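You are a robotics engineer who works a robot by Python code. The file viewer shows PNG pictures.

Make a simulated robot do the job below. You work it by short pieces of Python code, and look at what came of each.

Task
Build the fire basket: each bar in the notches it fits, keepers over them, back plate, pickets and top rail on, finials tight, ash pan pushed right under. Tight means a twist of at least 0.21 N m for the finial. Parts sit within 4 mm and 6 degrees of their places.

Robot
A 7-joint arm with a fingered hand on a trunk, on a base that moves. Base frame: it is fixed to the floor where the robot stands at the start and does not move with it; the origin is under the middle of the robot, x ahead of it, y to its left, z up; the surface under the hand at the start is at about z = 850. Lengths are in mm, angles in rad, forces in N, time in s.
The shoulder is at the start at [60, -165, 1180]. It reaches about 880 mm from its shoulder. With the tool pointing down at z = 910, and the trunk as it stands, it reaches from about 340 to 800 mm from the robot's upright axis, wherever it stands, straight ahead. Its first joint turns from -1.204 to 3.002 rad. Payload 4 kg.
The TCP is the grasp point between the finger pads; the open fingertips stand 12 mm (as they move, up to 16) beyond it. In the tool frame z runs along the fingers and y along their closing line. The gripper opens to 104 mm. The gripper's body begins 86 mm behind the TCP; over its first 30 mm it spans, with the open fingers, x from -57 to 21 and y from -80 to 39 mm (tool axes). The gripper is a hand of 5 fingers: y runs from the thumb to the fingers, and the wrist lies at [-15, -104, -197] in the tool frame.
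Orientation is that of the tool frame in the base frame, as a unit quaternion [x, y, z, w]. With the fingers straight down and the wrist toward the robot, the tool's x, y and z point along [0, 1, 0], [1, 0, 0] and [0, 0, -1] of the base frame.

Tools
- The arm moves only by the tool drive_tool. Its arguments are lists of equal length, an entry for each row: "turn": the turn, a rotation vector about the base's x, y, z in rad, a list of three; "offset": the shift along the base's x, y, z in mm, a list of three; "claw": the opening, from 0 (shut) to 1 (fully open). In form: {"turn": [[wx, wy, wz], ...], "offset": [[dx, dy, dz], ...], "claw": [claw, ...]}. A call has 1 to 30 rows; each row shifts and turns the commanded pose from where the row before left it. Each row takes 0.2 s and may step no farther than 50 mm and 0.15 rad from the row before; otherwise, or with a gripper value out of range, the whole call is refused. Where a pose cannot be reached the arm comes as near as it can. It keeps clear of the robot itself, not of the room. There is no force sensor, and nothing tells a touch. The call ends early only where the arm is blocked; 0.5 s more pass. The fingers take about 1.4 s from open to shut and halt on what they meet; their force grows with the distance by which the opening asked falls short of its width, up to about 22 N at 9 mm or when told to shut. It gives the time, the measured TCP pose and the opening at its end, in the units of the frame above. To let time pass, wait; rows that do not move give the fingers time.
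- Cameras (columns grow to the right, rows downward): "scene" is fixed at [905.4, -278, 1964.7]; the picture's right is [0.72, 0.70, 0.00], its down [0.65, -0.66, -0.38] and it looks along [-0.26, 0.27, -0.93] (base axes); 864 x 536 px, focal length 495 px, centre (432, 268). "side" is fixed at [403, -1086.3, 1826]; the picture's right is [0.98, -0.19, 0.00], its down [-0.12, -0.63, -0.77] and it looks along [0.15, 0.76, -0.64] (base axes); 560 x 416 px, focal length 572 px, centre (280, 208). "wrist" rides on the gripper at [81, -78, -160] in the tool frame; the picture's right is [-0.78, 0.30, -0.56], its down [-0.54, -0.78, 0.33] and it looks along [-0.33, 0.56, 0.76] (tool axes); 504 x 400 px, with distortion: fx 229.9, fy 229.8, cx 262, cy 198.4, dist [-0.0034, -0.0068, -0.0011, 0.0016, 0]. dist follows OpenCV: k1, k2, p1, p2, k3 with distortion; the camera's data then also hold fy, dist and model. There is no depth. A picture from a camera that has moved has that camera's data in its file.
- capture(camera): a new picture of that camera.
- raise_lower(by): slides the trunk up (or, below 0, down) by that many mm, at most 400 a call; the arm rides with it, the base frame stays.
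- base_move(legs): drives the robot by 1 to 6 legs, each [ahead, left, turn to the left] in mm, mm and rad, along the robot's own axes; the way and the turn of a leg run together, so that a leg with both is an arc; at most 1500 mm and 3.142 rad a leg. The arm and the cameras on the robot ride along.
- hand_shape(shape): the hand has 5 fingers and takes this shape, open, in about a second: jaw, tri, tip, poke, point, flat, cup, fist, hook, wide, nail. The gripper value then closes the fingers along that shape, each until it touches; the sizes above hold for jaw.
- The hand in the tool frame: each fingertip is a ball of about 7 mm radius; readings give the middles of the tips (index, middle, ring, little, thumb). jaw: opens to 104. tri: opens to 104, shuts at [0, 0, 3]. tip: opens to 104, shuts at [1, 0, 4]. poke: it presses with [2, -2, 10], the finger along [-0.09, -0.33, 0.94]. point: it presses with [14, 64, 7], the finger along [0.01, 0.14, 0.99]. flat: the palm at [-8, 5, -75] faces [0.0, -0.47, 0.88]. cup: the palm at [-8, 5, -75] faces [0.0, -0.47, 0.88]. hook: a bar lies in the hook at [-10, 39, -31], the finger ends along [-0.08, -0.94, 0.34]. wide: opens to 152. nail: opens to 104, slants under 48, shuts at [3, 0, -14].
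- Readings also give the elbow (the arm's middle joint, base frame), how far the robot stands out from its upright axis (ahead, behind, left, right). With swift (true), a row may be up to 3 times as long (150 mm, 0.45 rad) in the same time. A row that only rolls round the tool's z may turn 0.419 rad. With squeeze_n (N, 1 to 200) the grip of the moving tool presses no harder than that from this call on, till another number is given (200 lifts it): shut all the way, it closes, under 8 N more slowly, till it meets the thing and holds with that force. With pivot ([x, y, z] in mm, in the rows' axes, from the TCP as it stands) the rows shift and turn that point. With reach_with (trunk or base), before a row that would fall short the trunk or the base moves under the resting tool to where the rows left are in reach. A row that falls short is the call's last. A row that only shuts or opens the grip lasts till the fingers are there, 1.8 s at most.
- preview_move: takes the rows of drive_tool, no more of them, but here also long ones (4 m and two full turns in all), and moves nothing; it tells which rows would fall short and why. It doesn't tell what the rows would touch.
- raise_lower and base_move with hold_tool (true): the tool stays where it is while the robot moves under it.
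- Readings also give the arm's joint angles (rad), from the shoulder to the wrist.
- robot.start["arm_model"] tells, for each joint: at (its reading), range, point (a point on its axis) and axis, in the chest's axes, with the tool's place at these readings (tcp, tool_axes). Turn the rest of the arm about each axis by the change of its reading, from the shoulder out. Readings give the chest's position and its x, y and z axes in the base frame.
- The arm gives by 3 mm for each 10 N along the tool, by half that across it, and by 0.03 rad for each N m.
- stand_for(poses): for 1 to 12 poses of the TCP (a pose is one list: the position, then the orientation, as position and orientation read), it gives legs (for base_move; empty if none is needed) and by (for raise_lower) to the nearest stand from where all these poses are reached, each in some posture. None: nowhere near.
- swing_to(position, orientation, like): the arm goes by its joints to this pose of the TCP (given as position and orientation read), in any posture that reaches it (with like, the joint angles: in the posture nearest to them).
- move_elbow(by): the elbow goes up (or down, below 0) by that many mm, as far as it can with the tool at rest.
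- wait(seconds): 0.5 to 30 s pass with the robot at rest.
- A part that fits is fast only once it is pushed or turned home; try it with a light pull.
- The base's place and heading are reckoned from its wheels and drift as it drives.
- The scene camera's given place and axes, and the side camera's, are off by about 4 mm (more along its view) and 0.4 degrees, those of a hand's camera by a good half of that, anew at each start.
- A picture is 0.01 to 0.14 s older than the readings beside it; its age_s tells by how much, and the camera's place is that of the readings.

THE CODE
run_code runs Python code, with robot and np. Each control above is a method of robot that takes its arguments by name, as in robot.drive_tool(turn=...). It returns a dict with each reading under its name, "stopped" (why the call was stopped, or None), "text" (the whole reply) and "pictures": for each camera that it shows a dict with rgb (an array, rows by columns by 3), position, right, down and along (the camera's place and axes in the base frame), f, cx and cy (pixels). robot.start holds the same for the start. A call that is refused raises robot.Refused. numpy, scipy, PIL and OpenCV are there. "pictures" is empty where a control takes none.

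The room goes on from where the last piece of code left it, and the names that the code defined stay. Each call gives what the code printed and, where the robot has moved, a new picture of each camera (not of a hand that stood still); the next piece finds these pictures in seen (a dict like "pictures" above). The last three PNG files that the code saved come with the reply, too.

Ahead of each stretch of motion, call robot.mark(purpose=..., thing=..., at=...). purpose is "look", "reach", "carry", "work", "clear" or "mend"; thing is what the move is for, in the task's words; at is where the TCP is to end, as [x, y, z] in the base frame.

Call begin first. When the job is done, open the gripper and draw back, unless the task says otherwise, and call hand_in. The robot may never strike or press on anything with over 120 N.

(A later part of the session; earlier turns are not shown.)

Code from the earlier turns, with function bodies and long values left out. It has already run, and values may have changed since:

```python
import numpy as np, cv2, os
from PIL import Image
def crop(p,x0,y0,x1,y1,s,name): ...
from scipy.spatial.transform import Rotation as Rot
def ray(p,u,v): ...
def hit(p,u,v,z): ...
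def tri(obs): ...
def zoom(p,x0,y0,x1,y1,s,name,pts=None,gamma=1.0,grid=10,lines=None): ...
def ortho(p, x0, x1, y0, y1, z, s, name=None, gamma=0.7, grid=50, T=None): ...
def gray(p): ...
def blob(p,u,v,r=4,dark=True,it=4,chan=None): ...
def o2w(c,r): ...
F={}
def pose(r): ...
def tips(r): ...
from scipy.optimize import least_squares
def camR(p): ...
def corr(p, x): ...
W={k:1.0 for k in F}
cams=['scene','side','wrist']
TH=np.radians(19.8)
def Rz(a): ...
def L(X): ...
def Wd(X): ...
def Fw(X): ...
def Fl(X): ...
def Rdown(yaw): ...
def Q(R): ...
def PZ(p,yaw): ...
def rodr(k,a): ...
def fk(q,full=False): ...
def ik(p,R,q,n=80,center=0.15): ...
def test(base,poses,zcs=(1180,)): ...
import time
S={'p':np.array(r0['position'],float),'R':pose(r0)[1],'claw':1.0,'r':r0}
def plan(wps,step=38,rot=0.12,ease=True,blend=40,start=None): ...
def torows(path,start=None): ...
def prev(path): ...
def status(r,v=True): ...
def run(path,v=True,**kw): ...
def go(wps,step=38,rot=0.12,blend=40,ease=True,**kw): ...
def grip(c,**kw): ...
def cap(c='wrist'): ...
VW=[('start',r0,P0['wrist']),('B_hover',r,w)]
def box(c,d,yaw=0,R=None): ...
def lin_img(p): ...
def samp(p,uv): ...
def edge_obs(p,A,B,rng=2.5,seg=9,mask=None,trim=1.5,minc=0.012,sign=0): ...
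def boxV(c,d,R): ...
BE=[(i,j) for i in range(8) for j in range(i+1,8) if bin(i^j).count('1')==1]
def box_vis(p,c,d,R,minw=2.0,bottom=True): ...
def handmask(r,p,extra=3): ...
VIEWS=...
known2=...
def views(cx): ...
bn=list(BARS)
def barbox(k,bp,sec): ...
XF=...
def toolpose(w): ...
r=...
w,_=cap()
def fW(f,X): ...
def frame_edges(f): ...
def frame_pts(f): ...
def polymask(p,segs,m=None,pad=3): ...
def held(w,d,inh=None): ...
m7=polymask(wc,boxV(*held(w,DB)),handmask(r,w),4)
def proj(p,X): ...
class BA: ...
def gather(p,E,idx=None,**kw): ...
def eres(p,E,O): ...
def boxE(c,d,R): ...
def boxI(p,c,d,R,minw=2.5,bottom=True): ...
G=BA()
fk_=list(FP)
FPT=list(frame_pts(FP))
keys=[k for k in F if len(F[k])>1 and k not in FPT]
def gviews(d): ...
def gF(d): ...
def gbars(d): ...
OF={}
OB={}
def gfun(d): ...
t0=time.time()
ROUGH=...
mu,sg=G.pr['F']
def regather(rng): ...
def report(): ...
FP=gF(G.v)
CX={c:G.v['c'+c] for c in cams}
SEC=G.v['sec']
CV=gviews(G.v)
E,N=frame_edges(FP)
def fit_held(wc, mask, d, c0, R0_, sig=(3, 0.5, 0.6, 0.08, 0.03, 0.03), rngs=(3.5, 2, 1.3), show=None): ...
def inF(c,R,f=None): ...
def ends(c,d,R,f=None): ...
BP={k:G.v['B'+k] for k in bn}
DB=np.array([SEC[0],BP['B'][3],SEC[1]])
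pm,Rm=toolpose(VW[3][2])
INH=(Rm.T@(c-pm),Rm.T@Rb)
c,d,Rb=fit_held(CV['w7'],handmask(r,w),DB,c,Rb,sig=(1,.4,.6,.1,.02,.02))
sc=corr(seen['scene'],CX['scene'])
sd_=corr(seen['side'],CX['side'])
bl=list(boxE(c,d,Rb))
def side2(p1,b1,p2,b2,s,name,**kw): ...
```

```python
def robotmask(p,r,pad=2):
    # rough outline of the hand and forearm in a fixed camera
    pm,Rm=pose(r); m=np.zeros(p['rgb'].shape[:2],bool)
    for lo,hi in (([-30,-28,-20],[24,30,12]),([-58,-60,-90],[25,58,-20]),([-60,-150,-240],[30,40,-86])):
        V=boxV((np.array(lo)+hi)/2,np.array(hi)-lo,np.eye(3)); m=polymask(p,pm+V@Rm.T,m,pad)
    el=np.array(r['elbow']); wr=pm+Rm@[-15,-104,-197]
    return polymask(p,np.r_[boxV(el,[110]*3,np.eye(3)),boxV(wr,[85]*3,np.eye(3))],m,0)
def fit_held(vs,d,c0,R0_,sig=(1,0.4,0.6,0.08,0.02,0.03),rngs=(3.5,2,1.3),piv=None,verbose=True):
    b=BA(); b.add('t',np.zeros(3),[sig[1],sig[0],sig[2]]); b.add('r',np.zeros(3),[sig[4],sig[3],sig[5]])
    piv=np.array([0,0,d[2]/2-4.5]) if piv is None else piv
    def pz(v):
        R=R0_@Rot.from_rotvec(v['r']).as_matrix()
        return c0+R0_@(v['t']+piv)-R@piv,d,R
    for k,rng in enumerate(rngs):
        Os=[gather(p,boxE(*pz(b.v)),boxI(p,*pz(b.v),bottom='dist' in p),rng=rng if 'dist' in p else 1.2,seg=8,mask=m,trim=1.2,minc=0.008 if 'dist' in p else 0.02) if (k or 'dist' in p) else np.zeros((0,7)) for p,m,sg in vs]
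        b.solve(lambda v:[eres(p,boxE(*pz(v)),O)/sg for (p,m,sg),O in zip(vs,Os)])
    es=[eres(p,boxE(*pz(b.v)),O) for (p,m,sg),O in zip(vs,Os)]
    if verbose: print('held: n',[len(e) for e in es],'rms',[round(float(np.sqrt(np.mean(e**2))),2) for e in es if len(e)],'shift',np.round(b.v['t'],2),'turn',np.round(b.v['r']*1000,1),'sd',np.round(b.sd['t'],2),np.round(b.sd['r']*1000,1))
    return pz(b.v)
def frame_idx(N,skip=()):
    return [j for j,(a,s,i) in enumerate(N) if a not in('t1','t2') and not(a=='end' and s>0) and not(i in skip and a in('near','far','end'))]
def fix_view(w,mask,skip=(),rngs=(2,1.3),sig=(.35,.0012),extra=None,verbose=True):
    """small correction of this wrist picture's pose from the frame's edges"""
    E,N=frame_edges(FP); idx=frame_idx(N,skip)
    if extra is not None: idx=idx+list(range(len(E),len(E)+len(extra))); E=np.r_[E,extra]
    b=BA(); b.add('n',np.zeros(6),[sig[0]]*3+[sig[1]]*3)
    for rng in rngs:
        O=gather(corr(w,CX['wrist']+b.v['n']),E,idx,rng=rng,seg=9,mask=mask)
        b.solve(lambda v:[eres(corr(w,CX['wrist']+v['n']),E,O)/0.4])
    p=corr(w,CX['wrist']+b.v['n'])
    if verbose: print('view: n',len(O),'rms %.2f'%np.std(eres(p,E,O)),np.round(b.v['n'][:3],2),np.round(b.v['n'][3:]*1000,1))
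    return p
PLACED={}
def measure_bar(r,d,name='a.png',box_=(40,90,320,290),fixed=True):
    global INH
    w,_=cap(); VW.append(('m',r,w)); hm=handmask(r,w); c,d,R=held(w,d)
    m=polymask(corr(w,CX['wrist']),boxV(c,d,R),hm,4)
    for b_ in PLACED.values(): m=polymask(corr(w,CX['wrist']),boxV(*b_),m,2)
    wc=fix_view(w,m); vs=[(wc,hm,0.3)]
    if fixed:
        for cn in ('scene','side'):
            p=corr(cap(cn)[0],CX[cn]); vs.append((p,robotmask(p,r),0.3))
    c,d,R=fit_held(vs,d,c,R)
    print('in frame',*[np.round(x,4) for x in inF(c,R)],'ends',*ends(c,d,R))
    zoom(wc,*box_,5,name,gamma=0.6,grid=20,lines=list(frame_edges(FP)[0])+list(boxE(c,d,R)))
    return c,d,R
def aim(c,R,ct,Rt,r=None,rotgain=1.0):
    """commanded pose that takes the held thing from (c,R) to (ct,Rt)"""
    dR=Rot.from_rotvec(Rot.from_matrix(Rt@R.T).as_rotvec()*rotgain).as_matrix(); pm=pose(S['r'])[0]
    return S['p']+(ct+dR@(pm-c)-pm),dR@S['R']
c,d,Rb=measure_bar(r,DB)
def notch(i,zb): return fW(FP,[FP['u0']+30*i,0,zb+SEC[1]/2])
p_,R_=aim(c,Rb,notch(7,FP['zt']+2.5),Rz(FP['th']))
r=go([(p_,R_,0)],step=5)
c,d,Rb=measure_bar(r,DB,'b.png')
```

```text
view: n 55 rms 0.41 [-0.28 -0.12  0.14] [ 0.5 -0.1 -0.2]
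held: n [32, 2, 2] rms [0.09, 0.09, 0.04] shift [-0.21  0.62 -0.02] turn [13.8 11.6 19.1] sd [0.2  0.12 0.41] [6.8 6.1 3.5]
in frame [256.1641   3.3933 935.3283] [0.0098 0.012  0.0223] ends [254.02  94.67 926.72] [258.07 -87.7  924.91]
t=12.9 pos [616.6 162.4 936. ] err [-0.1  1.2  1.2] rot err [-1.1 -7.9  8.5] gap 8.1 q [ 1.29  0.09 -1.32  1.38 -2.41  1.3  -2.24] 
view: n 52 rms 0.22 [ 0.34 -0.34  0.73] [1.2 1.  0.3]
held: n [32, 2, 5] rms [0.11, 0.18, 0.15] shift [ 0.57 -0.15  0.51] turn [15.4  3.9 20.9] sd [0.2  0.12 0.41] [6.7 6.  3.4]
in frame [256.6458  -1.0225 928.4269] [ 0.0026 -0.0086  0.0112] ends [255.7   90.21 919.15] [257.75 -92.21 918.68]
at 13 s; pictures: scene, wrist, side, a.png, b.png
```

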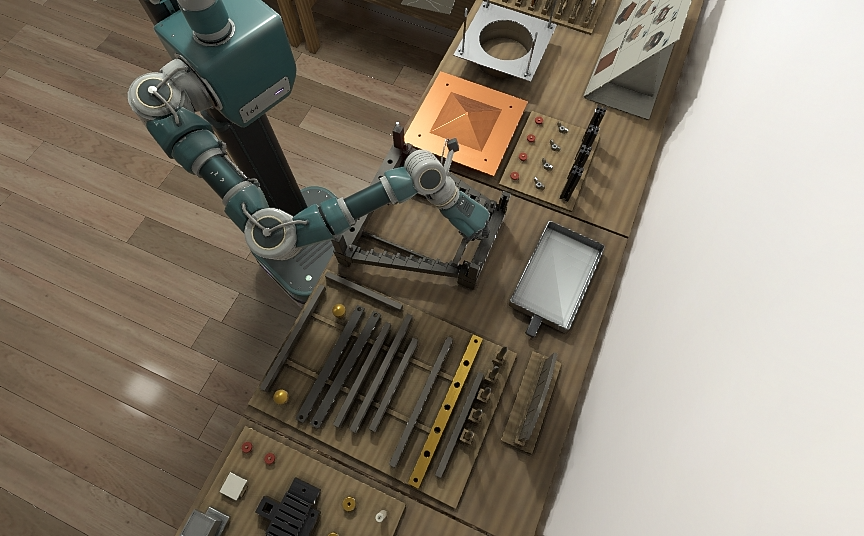

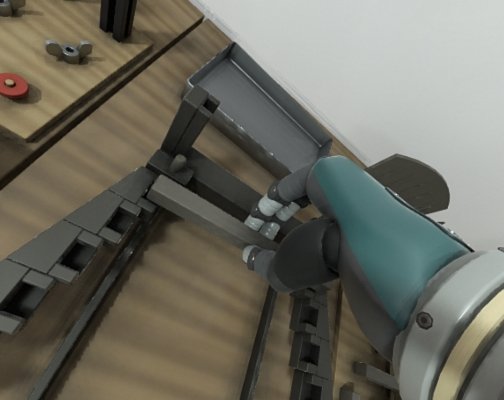

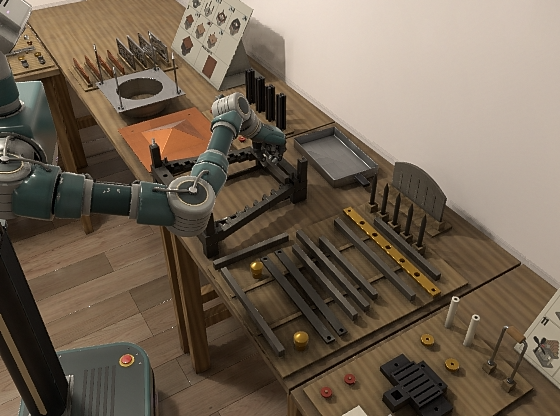

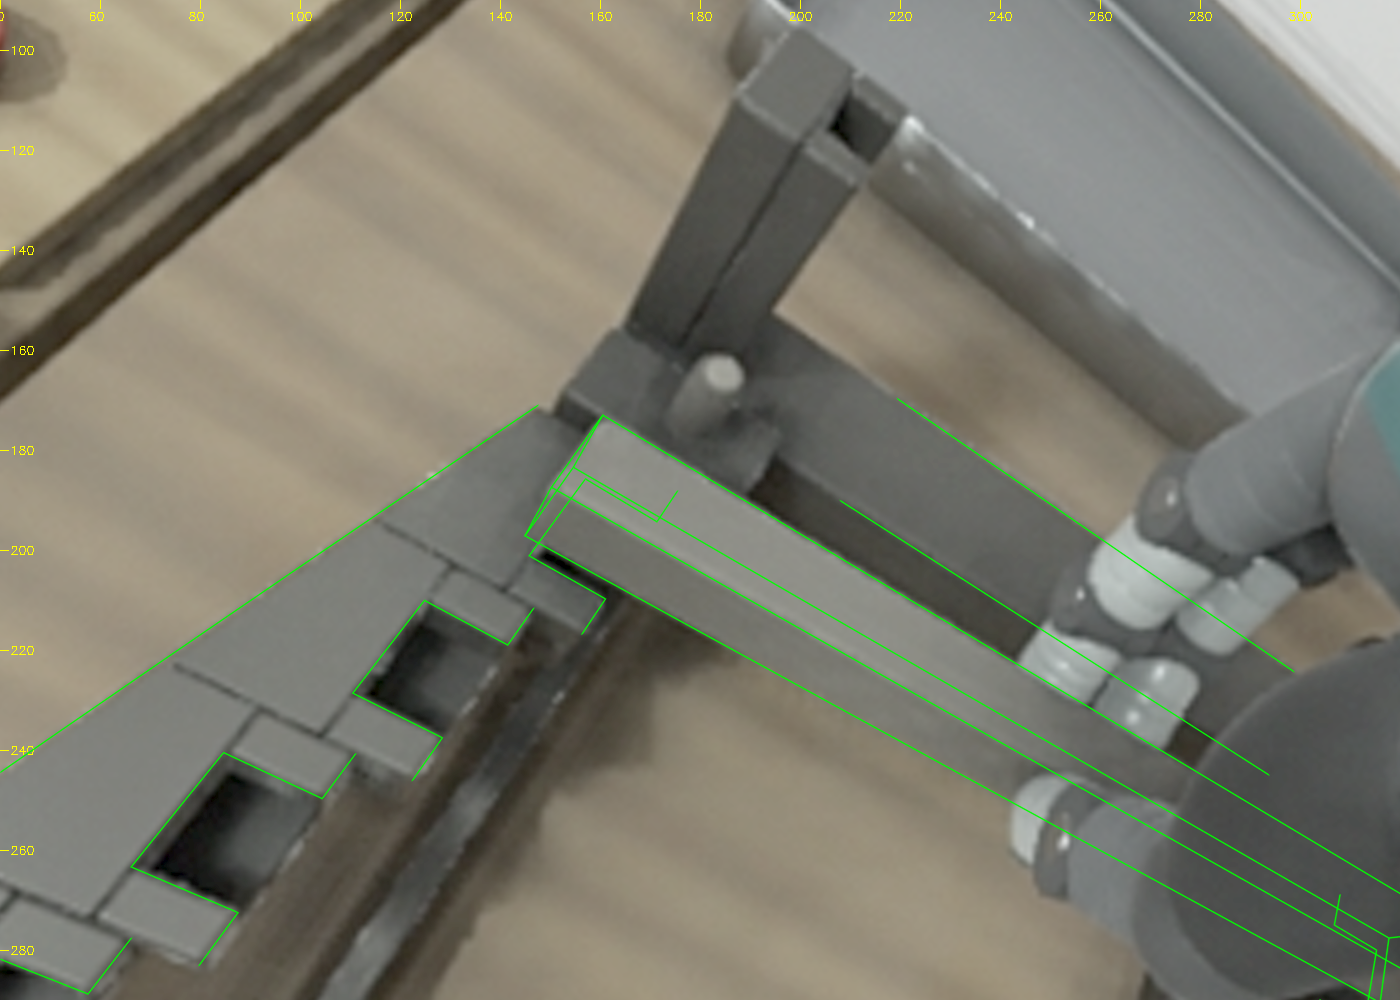

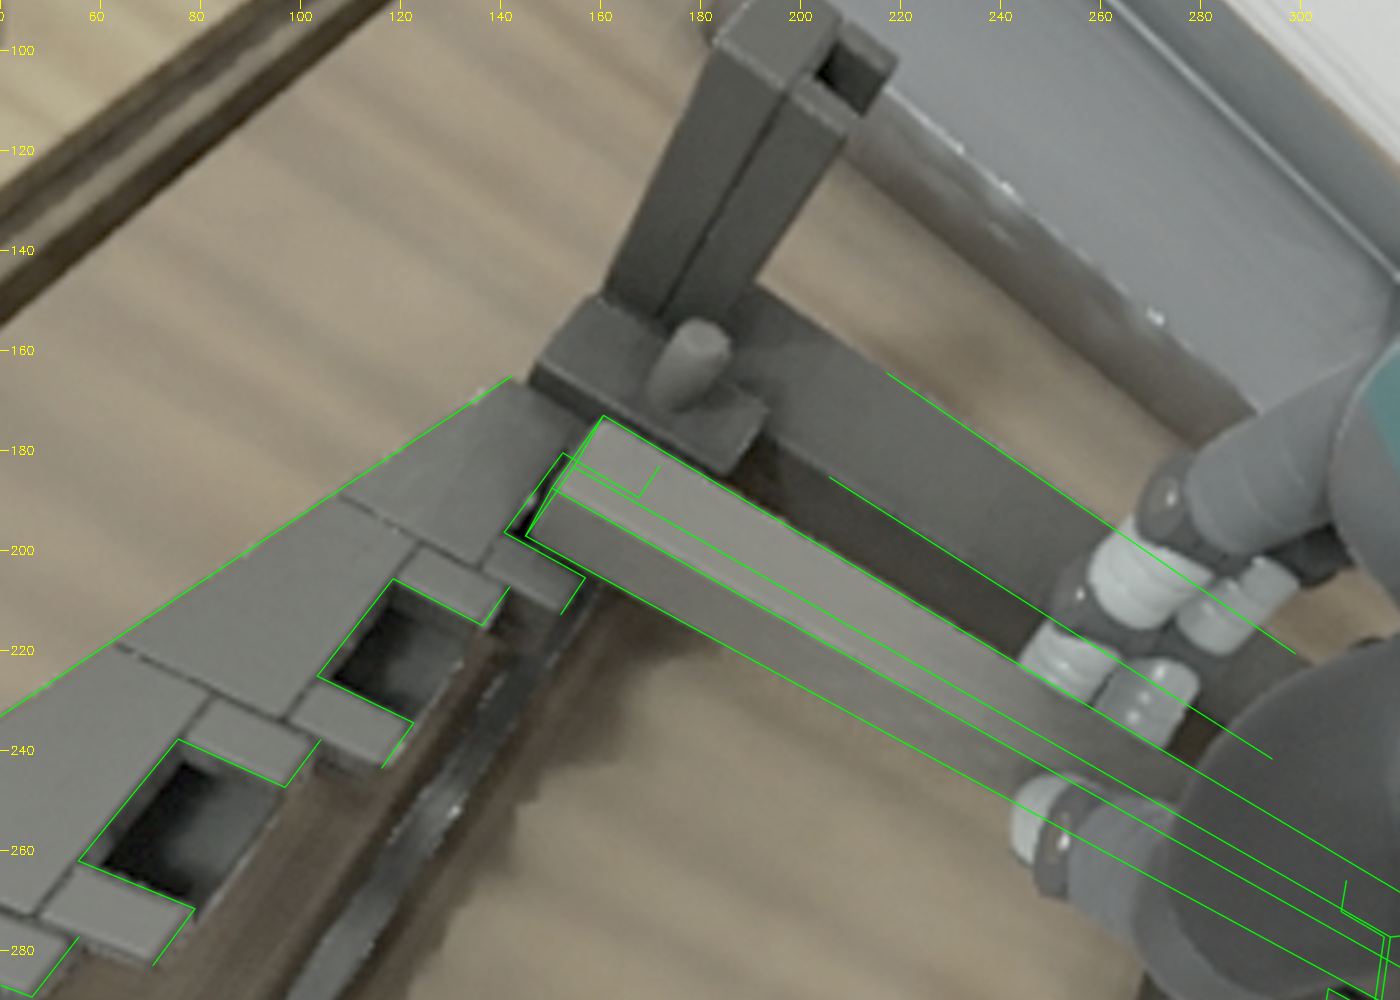

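```python
Rt=Rz(FP['th'])@Rot.from_rotvec([0.0026,-0.0086,0]).as_matrix()
p_,R_=aim(c,Rb,notch(7,FP['zt']+2.0),Rt)
r=run([(p_,R_,0),(p_-[0,0,2],R_,0),(p_-[0,0,5],R_,0),(p_-[0,0,9],R_,0)])
print(r['fingertips'])
c,d,Rb=measure_bar(r,DB,'b.png')
```

```text
t=14.0 pos [616.1 164.1 925. ] err [-0.7  1.8 -0. ] rot err [-0.4 -3.5  4.1] gap 8.3 q [ 1.28  0.09 -1.34  1.36 -2.43  1.29 -2.22] 
[[9.5, 11.1, 4.2], [-8.5, 11.4, 3.7], [-25.7, -6.1, -64.6], [-36.4, -6.2, -70.1], [0.2, -12.2, 2.2]]
view: n 53 rms 0.32 [ 0.46 -0.35  0.57] [ 1.1  1.  -1.1]
held: n [32, 2, 5] rms [0.17, 0.11, 0.31] shift [ 0.68 -0.45  0.13] turn [17.7 -2.7 21. ] sd [0.2  0.13 0.41] [6.8 6.2 3.5]
in frame [2.574512e+02 2.555000e-01 9.167235e+02] [ 0.0067 -0.0144 -0.0063] ends [258.16  91.53 907.83] [257.02 -90.89 906.59]
at 14 s; pictures: scene, wrist, side, b.png
```

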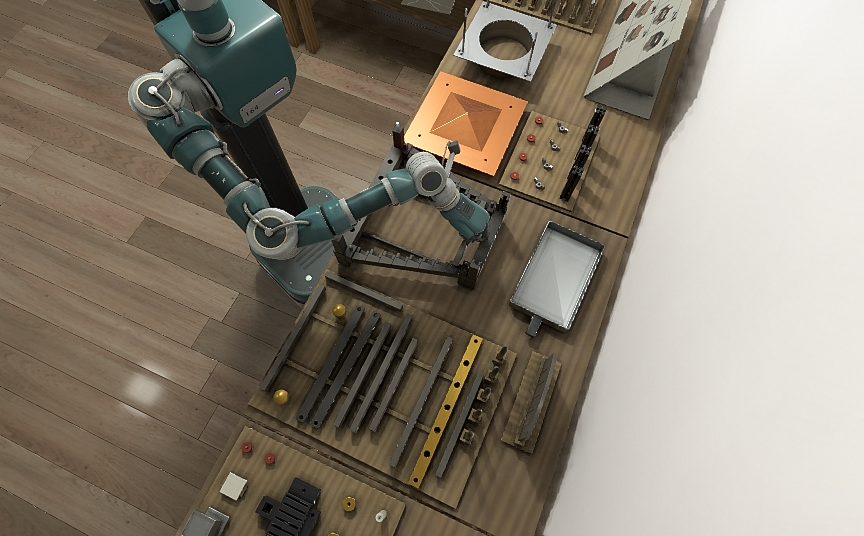

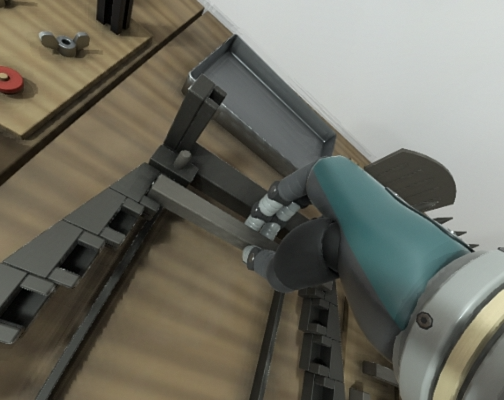

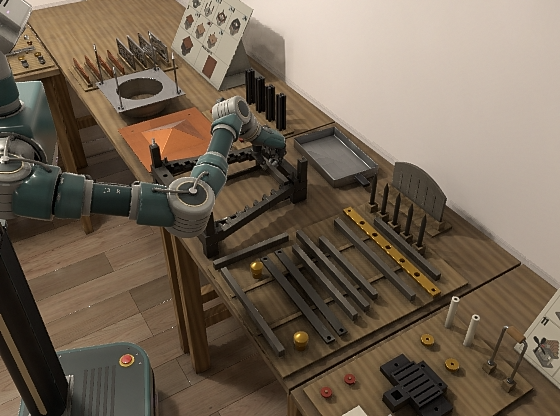

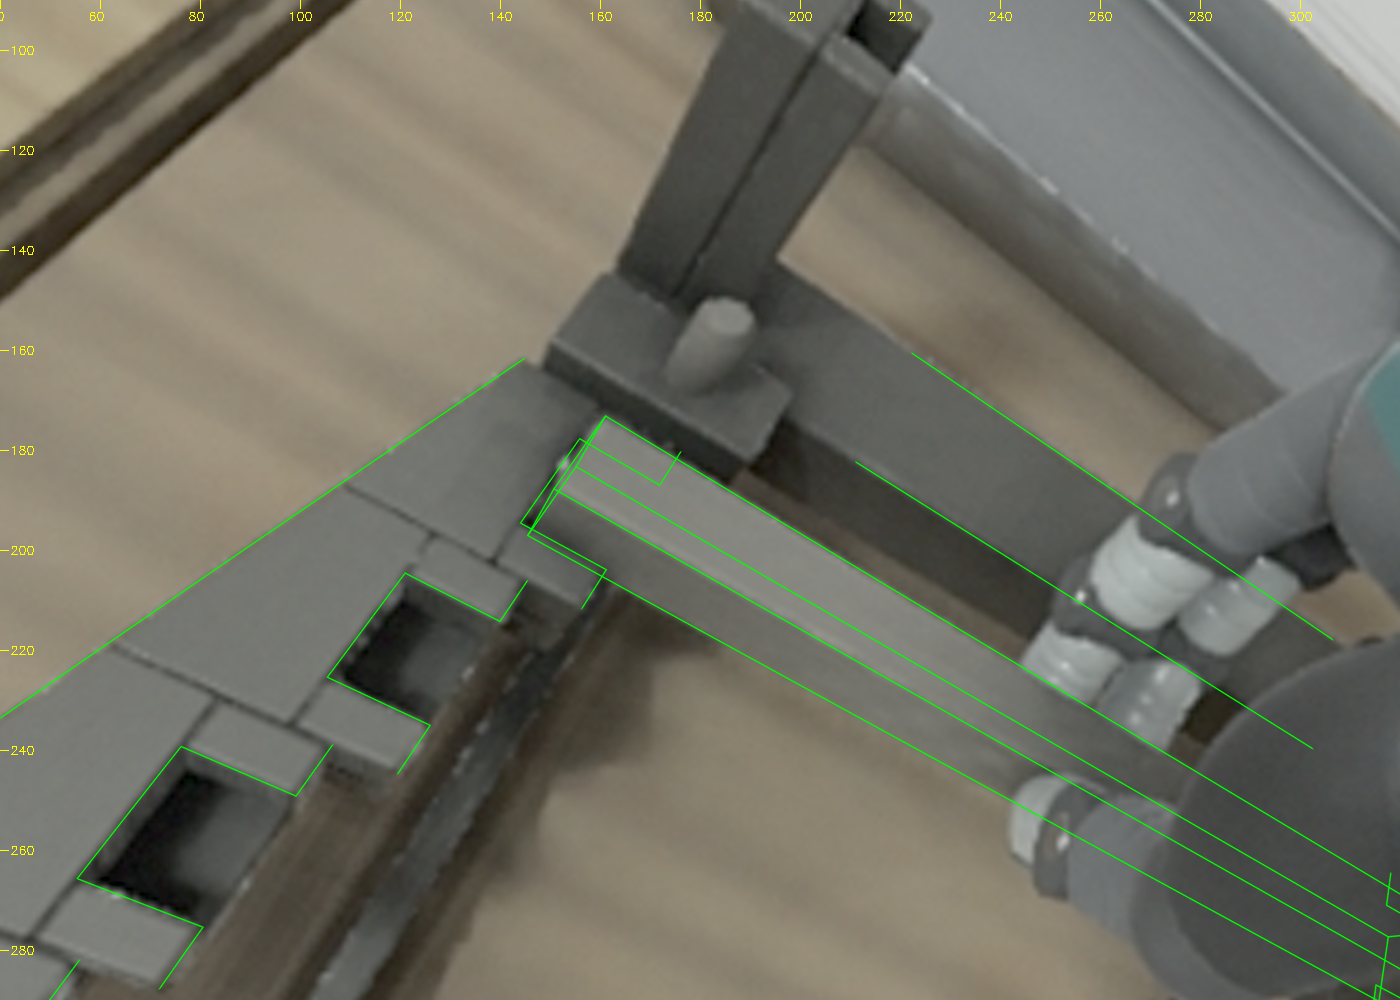

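```python
r=go([(S['p']-[0,0,4.5],None,0)],step=2.5)
c,d,Rb=measure_bar(r,DB,'b.png')
```

```text
t=15.0 pos [616.1 164.  921.8] err [-0.7  1.7  1.3] rot err [ 0.6 -9.1  4.1] gap 8.3 q [ 1.27  0.09 -1.34  1.36 -2.44  1.28 -2.22] 
view: n 40 rms 0.40 [ 0.84 -0.51 -1.23] [-0.4  2.4 -0.6]
held: n [30, 2, 4] rms [0.13, 0.07, 0.59] shift [ 0.44 -0.24  0.55] turn [12.6 -3.6 22.7] sd [0.2  0.12 0.42] [7.1 6.6 3.8]
in frame [2.569011e+02 2.842000e-01 9.128732e+02] [ 0.0021 -0.0163 -0.0038] ends [257.4   91.52 903.56] [256.71 -90.91 903.16]
at 15 s; pictures: scene, wrist, side, b.png
```

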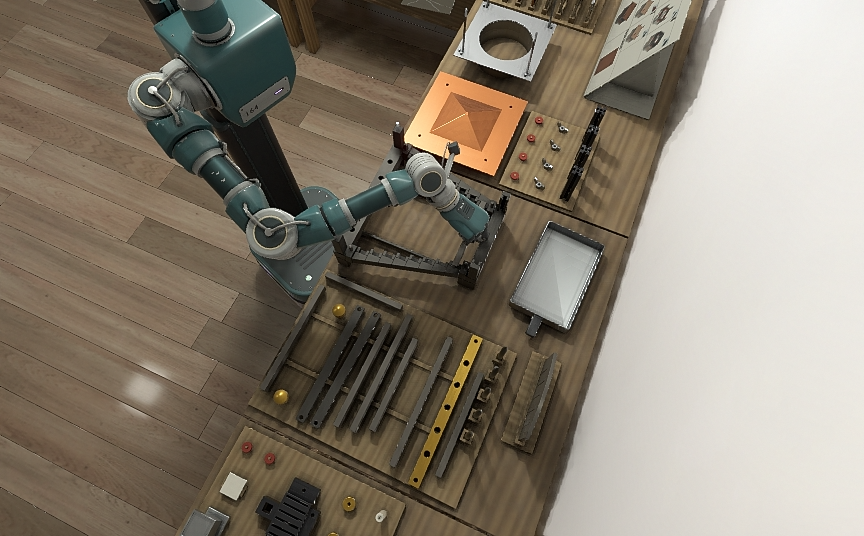

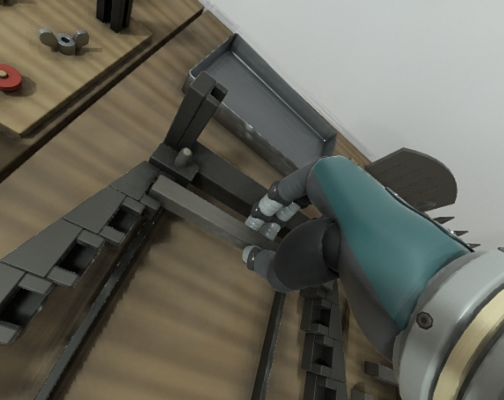

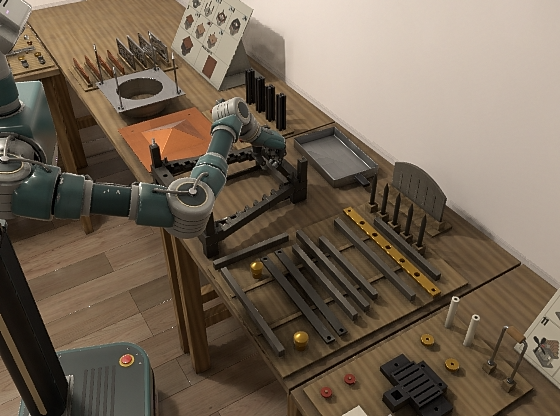

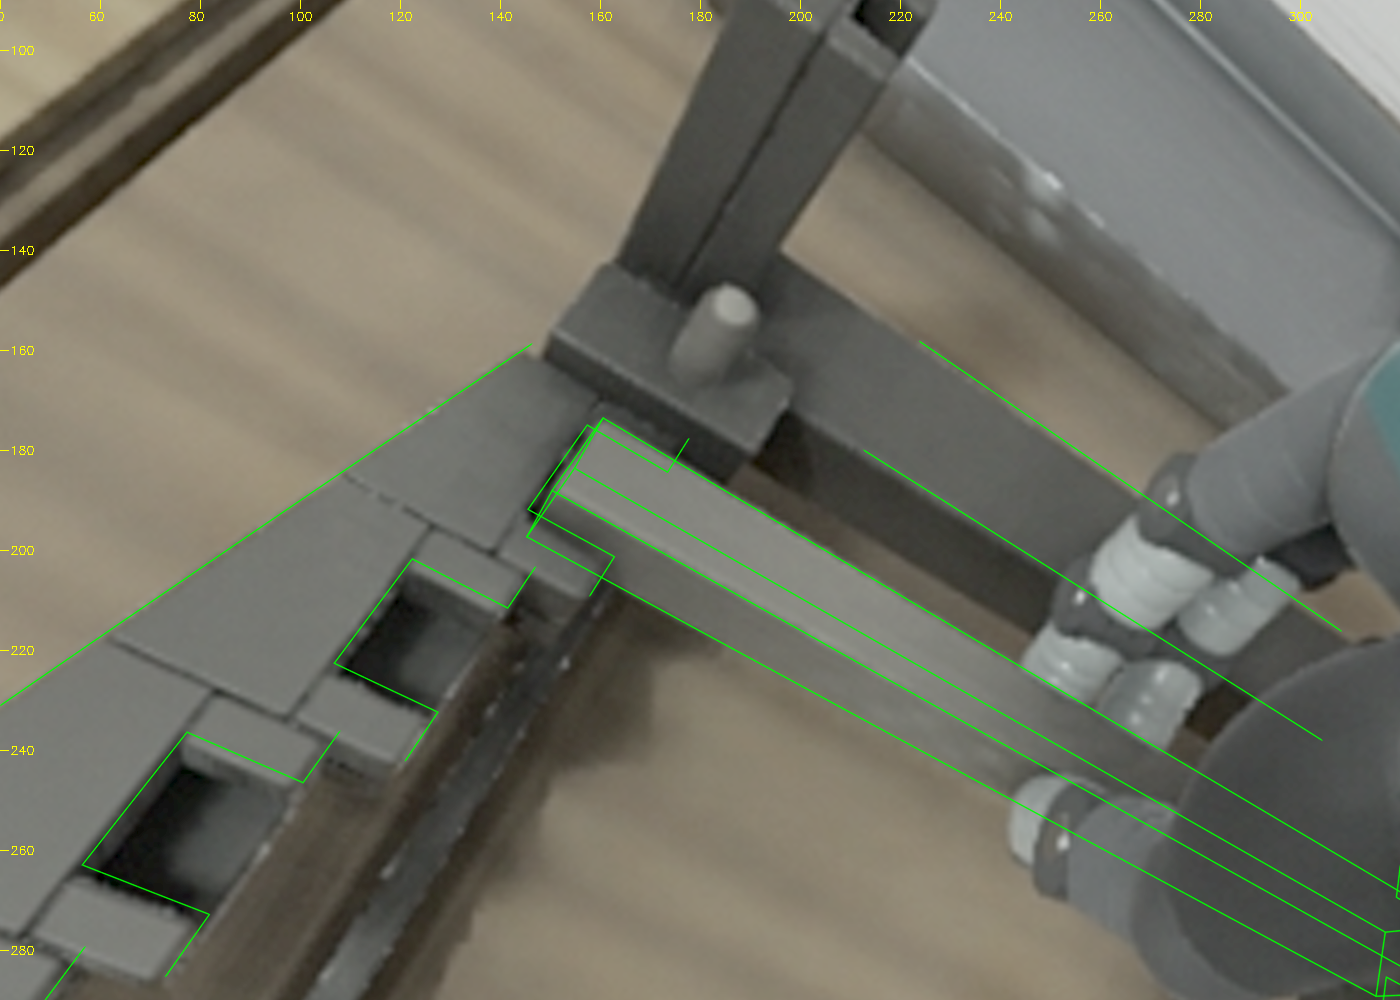

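```python
def viewshift(w,p):
    a=corr(w,CX['wrist']); R=camR(p)@camR(a).T; pm,_=toolpose(w)
    return (p['position']+R@(pm-a['position']))-pm,Rot.from_matrix(R).as_rotvec()*1000
for _,rr,ww in VW[-4:]:
    c,d,R=held(ww,DB); m=polymask(corr(ww,CX['wrist']),boxV(c,d,R),handmask(rr,ww),4)
    p=fix_view(ww,m,rngs=(3.5,2.5,1.3),sig=(1.5,.006)); print('  tcp read',np.round(toolpose(ww)[0],1),'true-read',*[np.round(x,2) for x in viewshift(ww,p)],rr['chest position'],rr['chest axes'][2])
zoom(p,40,90,320,290,5,'a.png',gamma=0.6,grid=20,lines=list(frame_edges(FP)[0]))
```

```text
view: n 56 rms 0.36 [-1.59 -0.18  0.15] [ 0.8  4.6 -2.1]
  tcp read [615.  164.6 943.6] true-read [-0.05  0.62 -0.38] [-3.38 -3.78  0.5 ] [4.8, -0.6, 1179.1] [0.0037, -0.0006, 1.0]
view: n 53 rms 0.22 [ 0.11 -0.3   0.82] [1.5 2.  0.4]
  tcp read [615.9 161.1 936.1] true-read [ 1.15  0.05 -0.18] [-0.03 -2.53 -0.07] [4.7, -0.6, 1179.1] [0.0037, -0.0007, 1.0]
view: n 54 rms 0.37 [ 0.44 -0.6   0.82] [ 0.1  0.3 -2.2]
  tcp read [615.9 162.8 924.8] true-read [ 1.17 -0.01 -0.08] [-1.52  0.04  1.64] [4.7, -0.5, 1179.1] [0.0037, -0.0006, 1.0]
view: n 52 rms 0.26 [ 1.37 -1.29 -0.3 ] [ 0.5  2.  -1.6]
  tcp read [615.7 162.5 920.5] true-read [ 1.53 -0.05  1.71] [-1.83 -1.62  0.82] [3.3, -1.4, 1179.4] [0.0031, -0.0007, 1.0]
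at 15 s; pictures: a.png
```

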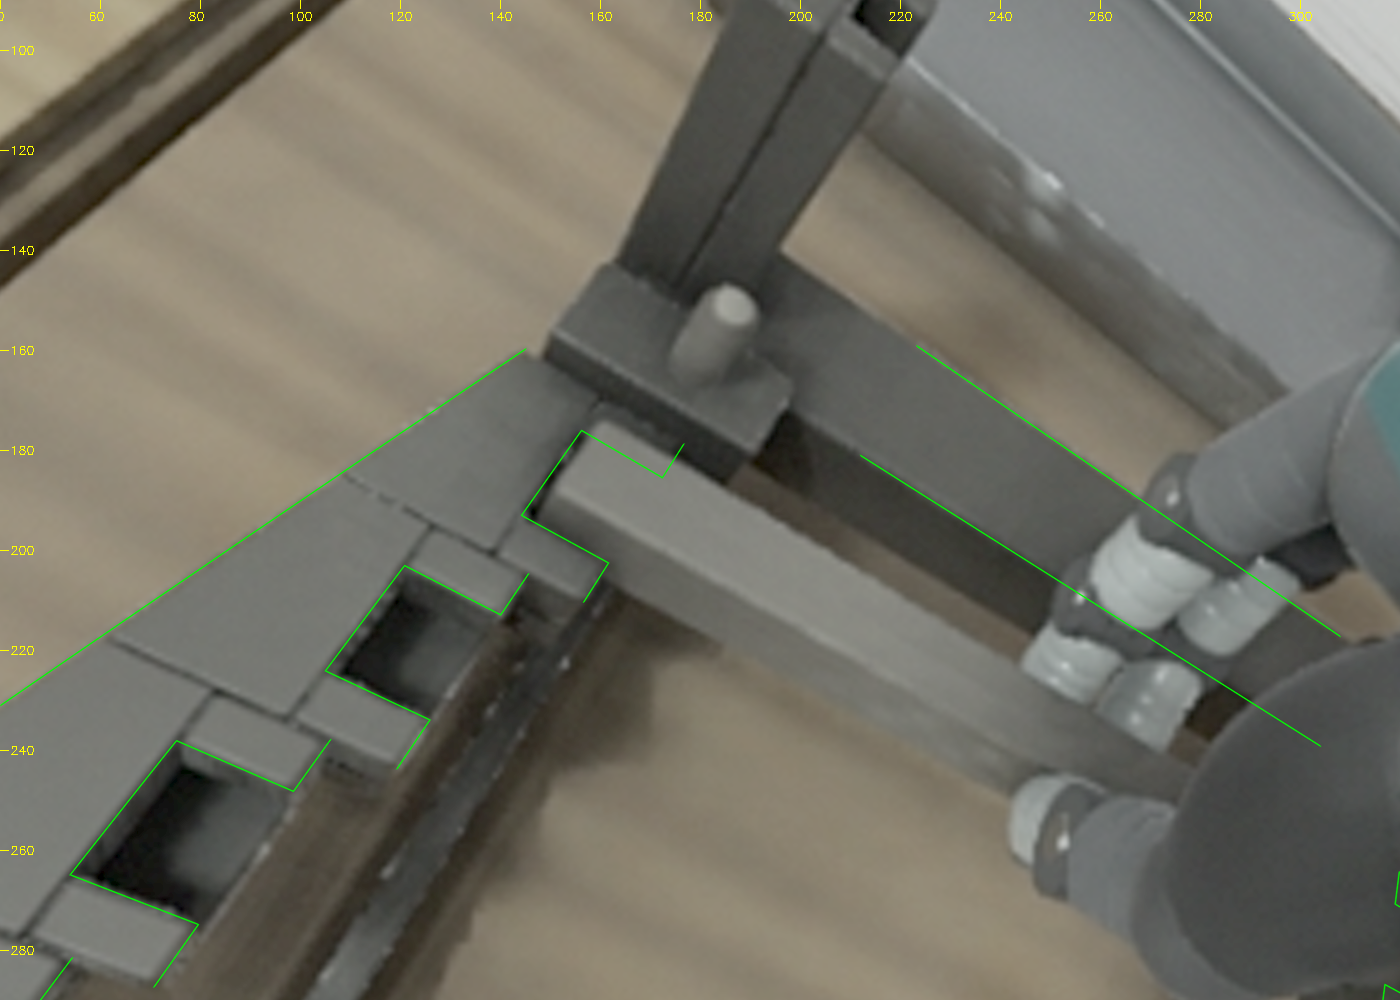

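```python
def capsule(a,b,r0_,r1_,n=5): return [(*(np.array(a)+(np.array(b)-np.array(a))*t),r0_+(r1_-r0_)*t) for t in np.linspace(0,1,n)]
def hand_spheres(claw,gap=None):
    y=(claw*104 if gap is None else gap)/2+7; H=[]
    for x in (8.5,-8.5):
        H+=capsule((x,y,3.5),(x,y+7,-16),7,7.5,4)+capsule((x,y+7,-16),(x,y*0.55+28,-42),7.5,8,4)+capsule((x,y*0.55+28,-42),(x,28,-86),8,10,5)
    H+=capsule((0,-y,2.3),(0,-y-9,-18),7.3,8,4)+capsule((0,-y-9,-18),(0,-y*0.6-30,-55),8,13,5)+capsule((0,-y*0.6-30,-55),(-2,-48,-95),13,22,4)
    for x in (-27,-44): H+=capsule((x,-6,-55),(x,22,-48),8,8,3)+capsule((x,22,-48),(x,28,-86),8,10,4)
    for x in (-42,-17,8): H+=capsule((x,22,-90),(x,-60,-125),16,18,5)
    H+=capsule((-15,-60,-135),(-15,-104,-197),42,48,4)+[(81,-78,-166,28),(50,-85,-175,18)]
    return np.array(H,float)
def scene_boxes():
    f=FP; Rf=Rz(f['th']); B={}
    B['table']=(Wd([660,-200,825]),np.array([615,2000,50.]),Rz(TH+0.017))
    for s,n in ((1,'L'),(-1,'R')):
        B['post'+n]=(fW(f,[0,s*158,918]),np.array([22,22,136.]),Rf); B['stud'+n]=(fW(f,[0,s*158,995]),np.array([8,8,20.]),Rf)
        B['bpost'+n]=(fW(f,[302,s*92,918]),np.array([24,26,132.]),Rf)
        B['pinF'+n]=(fW(f,[f['pfu'],s*f['pfv'],932]),np.array([7,7,20.]),Rf); B['pinB'+n]=(fW(f,[f['pbu'],s*f['pbv'],932]),np.array([7,7,20.]),Rf)
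        B['str'+n]=(fW(f,[152,s*122,905]),np.array([250,32,22.]),Rz(f['th']-s*0.261))
    B['beam']=(fW(f,[0,0,908]),np.array([32,300,22.]),Rf); B['bbeam']=(fW(f,[302,0,905]),np.array([27,170,20.]),Rf)
    B.update(OBJ); B.update({'p'+k:v for k,v in PLACED.items()})
    return B
OBJ={'bar'+k:barbox(k,BP[k],SEC) for k in bn if k!='B'}
OBJ['fin1']=(Wd([437,-344,877]),np.array([30,30,40.]),Rz(TH)); OBJ['fin2']=(Wd([419,-566,877]),np.array([30,30,40.]),Rz(TH))
for i in range(5): OBJ['pk%d'%(i+1)]=(Wd([811.5,-288-46.2*i,918]),np.array([11,11,122.]),Rz(TH))
OBJ['plate']=(Wd([912,-343,925]),np.array([8,182,135.]),Rz(TH+0.025))
OBJ['keep1']=(Wd([511.5,-449.5,868]),np.array([20,280,8.]),Rz(TH-0.023)); OBJ['keep2']=(Wd([474.2,-452.5,868]),np.array([20,280,8.]),Rz(TH))
OBJ['rail']=(Wd([749.5,-435,868]),np.array([25,340,8.]),Rz(TH))
OBJ['pan']=(Wd([865,-42.5,865]),np.array([146,236,30.]),Rz(TH-0.048))
OBJ['roof']=(Wd([500,230,880]),np.array([260,250,60.]),Rz(TH)); OBJ['columns']=(Wd([770,260,910]),np.array([40,200,120.]),Rz(TH))
def clear(path,inh=None,d=None,gap=None,skip=(),top=4,start=None):
    B=scene_boxes(); best={}; st=start or S; pts=[(st['p'],st['R'],st['claw'])]+list(path); dense=[]
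    for a,b in zip(pts,pts[1:]):
        rv=Rot.from_matrix(b[1]@a[1].T).as_rotvec()
        for t in (1/3,2/3,1): dense.append((a[0]+(b[0]-a[0])*t,Rot.from_rotvec(rv*t).as_matrix()@a[1],a[2]+(b[2]-a[2])*t))
    if inh is not None:
        gs=[np.linspace(-x/2,x/2,max(2,int(x/10)+1)) for x in d]; Pb=np.stack(np.meshgrid(*gs),-1).reshape(-1,3)@inh[1].T+inh[0]
    for k,(p,R,cl) in enumerate(dense):
        H=hand_spheres(cl,gap); sets=[('hand',p+H[:,:3]@R.T,H[:,3])]
        if inh is not None: sets.append(('held',p+Pb@R.T,0))
        for nm,X,rad in sets:
            for n,(c,dd,Rb) in B.items():
                if n in skip: continue
                q=np.abs((X-c)@Rb)-dd/2; ds=(np.linalg.norm(np.maximum(q,0),axis=1)+np.minimum(q.max(1),0)-rad).min()
                if ds<best.get((nm,n),(1e9,))[0]: best[(nm,n)]=(ds,k//3)
    o=sorted(best.items(),key=lambda x:x[1][0])[:top]; print('clear:',', '.join('%s-%s %.1f@%d'%(*k,*v) for k,v in o),'of',len(path)); return o[0][1][0]
ZSEAT=904.5
PLACED['B']=(notch(7,ZSEAT),DB,Rz(FP['th']))
bp=BP['H']; RH=Rdown(TH-np.pi/2)
robot.mark(purpose='clear',thing='shortest bar',at=fW(FP,[257,0,965]).tolist())
r=grip(0.19)
pth=plan([(fW(FP,[255,0,965]),None,0.19),(Wd([560,-200,985]),Rdown(TH-0.9),0.19),(Wd([bp[0]+6,bp[1]-4,965]),RH,0.19),(Wd([bp[0],bp[1],905]),RH,0.19)],blend=45)
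clear(pth+[(Wd([bp[0],bp[1],876]),RH,0.19)],top=8); prev(pth);
```

```text
t=16.5 pos [617.2 164.7 920.4] err [ 0.4  2.4 -0.1] rot err [ 1.8 -7.5  1.4] gap 20.6 q [ 1.27  0.09 -1.34  1.36 -2.44  1.28 -2.22] 
clear: hand-barH 2.8@17, hand-pB 2.8@0, hand-bbeam 9.7@0, hand-strR 11.7@17, hand-keep2 11.8@17, hand-postR 13.1@17, hand-table 15.5@17, hand-fin1 16.2@17 of 18
every row is in reach
fingertips at the last pose, as now bent (base frame): [[542.0, -115.0, 902.0], [525.0, -121.0, 902.0], [502.0, -103.0, 965.0], [491.0, -105.0, 970.0], [522.0, -85.0, 903.0]]
at 17 s; pictures: scene, wrist, side
```

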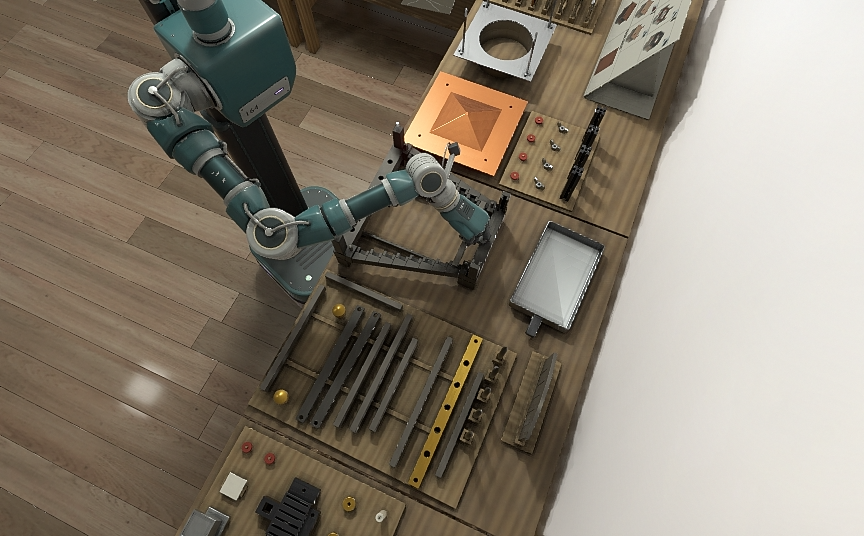

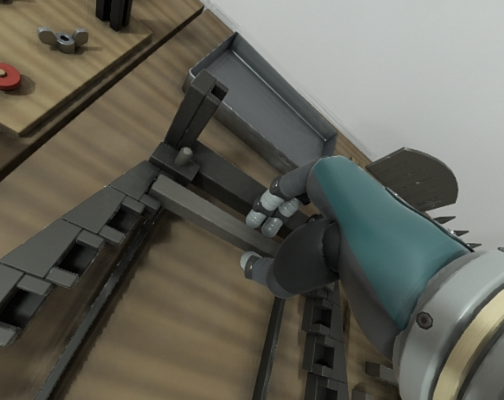

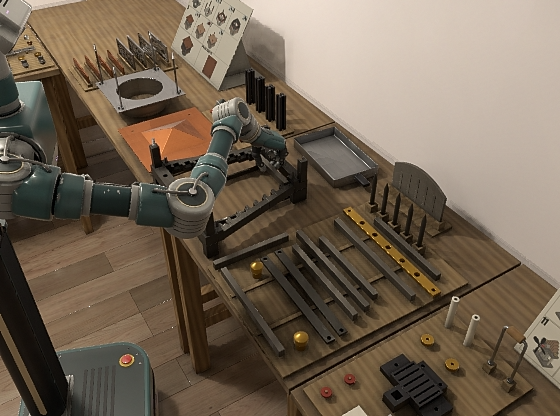

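```python
S['R']=Rot.from_rotvec([0,-0.005,0.002]).as_matrix()@S['R']; S['p']=S['p']+[0,0.7,0.3]
pth=plan([(S['p']+[0,0,45],None,0.19),(Wd([560,-200,985]),Rdown(TH-0.9),0.19),(Wd([bp[0]+6,bp[1]-4,965]),RH,0.19),(Wd([bp[0],bp[1],903]),RH,0.19)],blend=45)
robot.mark(purpose='reach',thing='second shortest bar',at=Wd([bp[0],bp[1],876]).tolist())
r=run(pth); print(r['elbow'])
w,_=cap(); VW.append(('H_hov',r,w)); hm=handmask(r,w)
wc=corr(w,CX['wrist'])
ln=list(frame_edges(FP)[0])+sum([list(boxE(*OBJ[k])) for k in OBJ if k[:3] in('bar','kee')],[])
zoom(wc,0,0,504,400,2.7,'a.png',gamma=0.6,grid=20,lines=ln)
```

```text
t=20.3 pos [ 528.3 -103.7  902.4] err [ 0.1 -0.9 -0.6] rot err [-2.  -0.3  2.1] gap 20.6 q [ 1.43  0.49 -1.64  1.76 -2.12  1.99 -0.7 ] 
[366.9, -307.7, 1135.0]
at 20 s; pictures: scene, wrist, side, a.png
```

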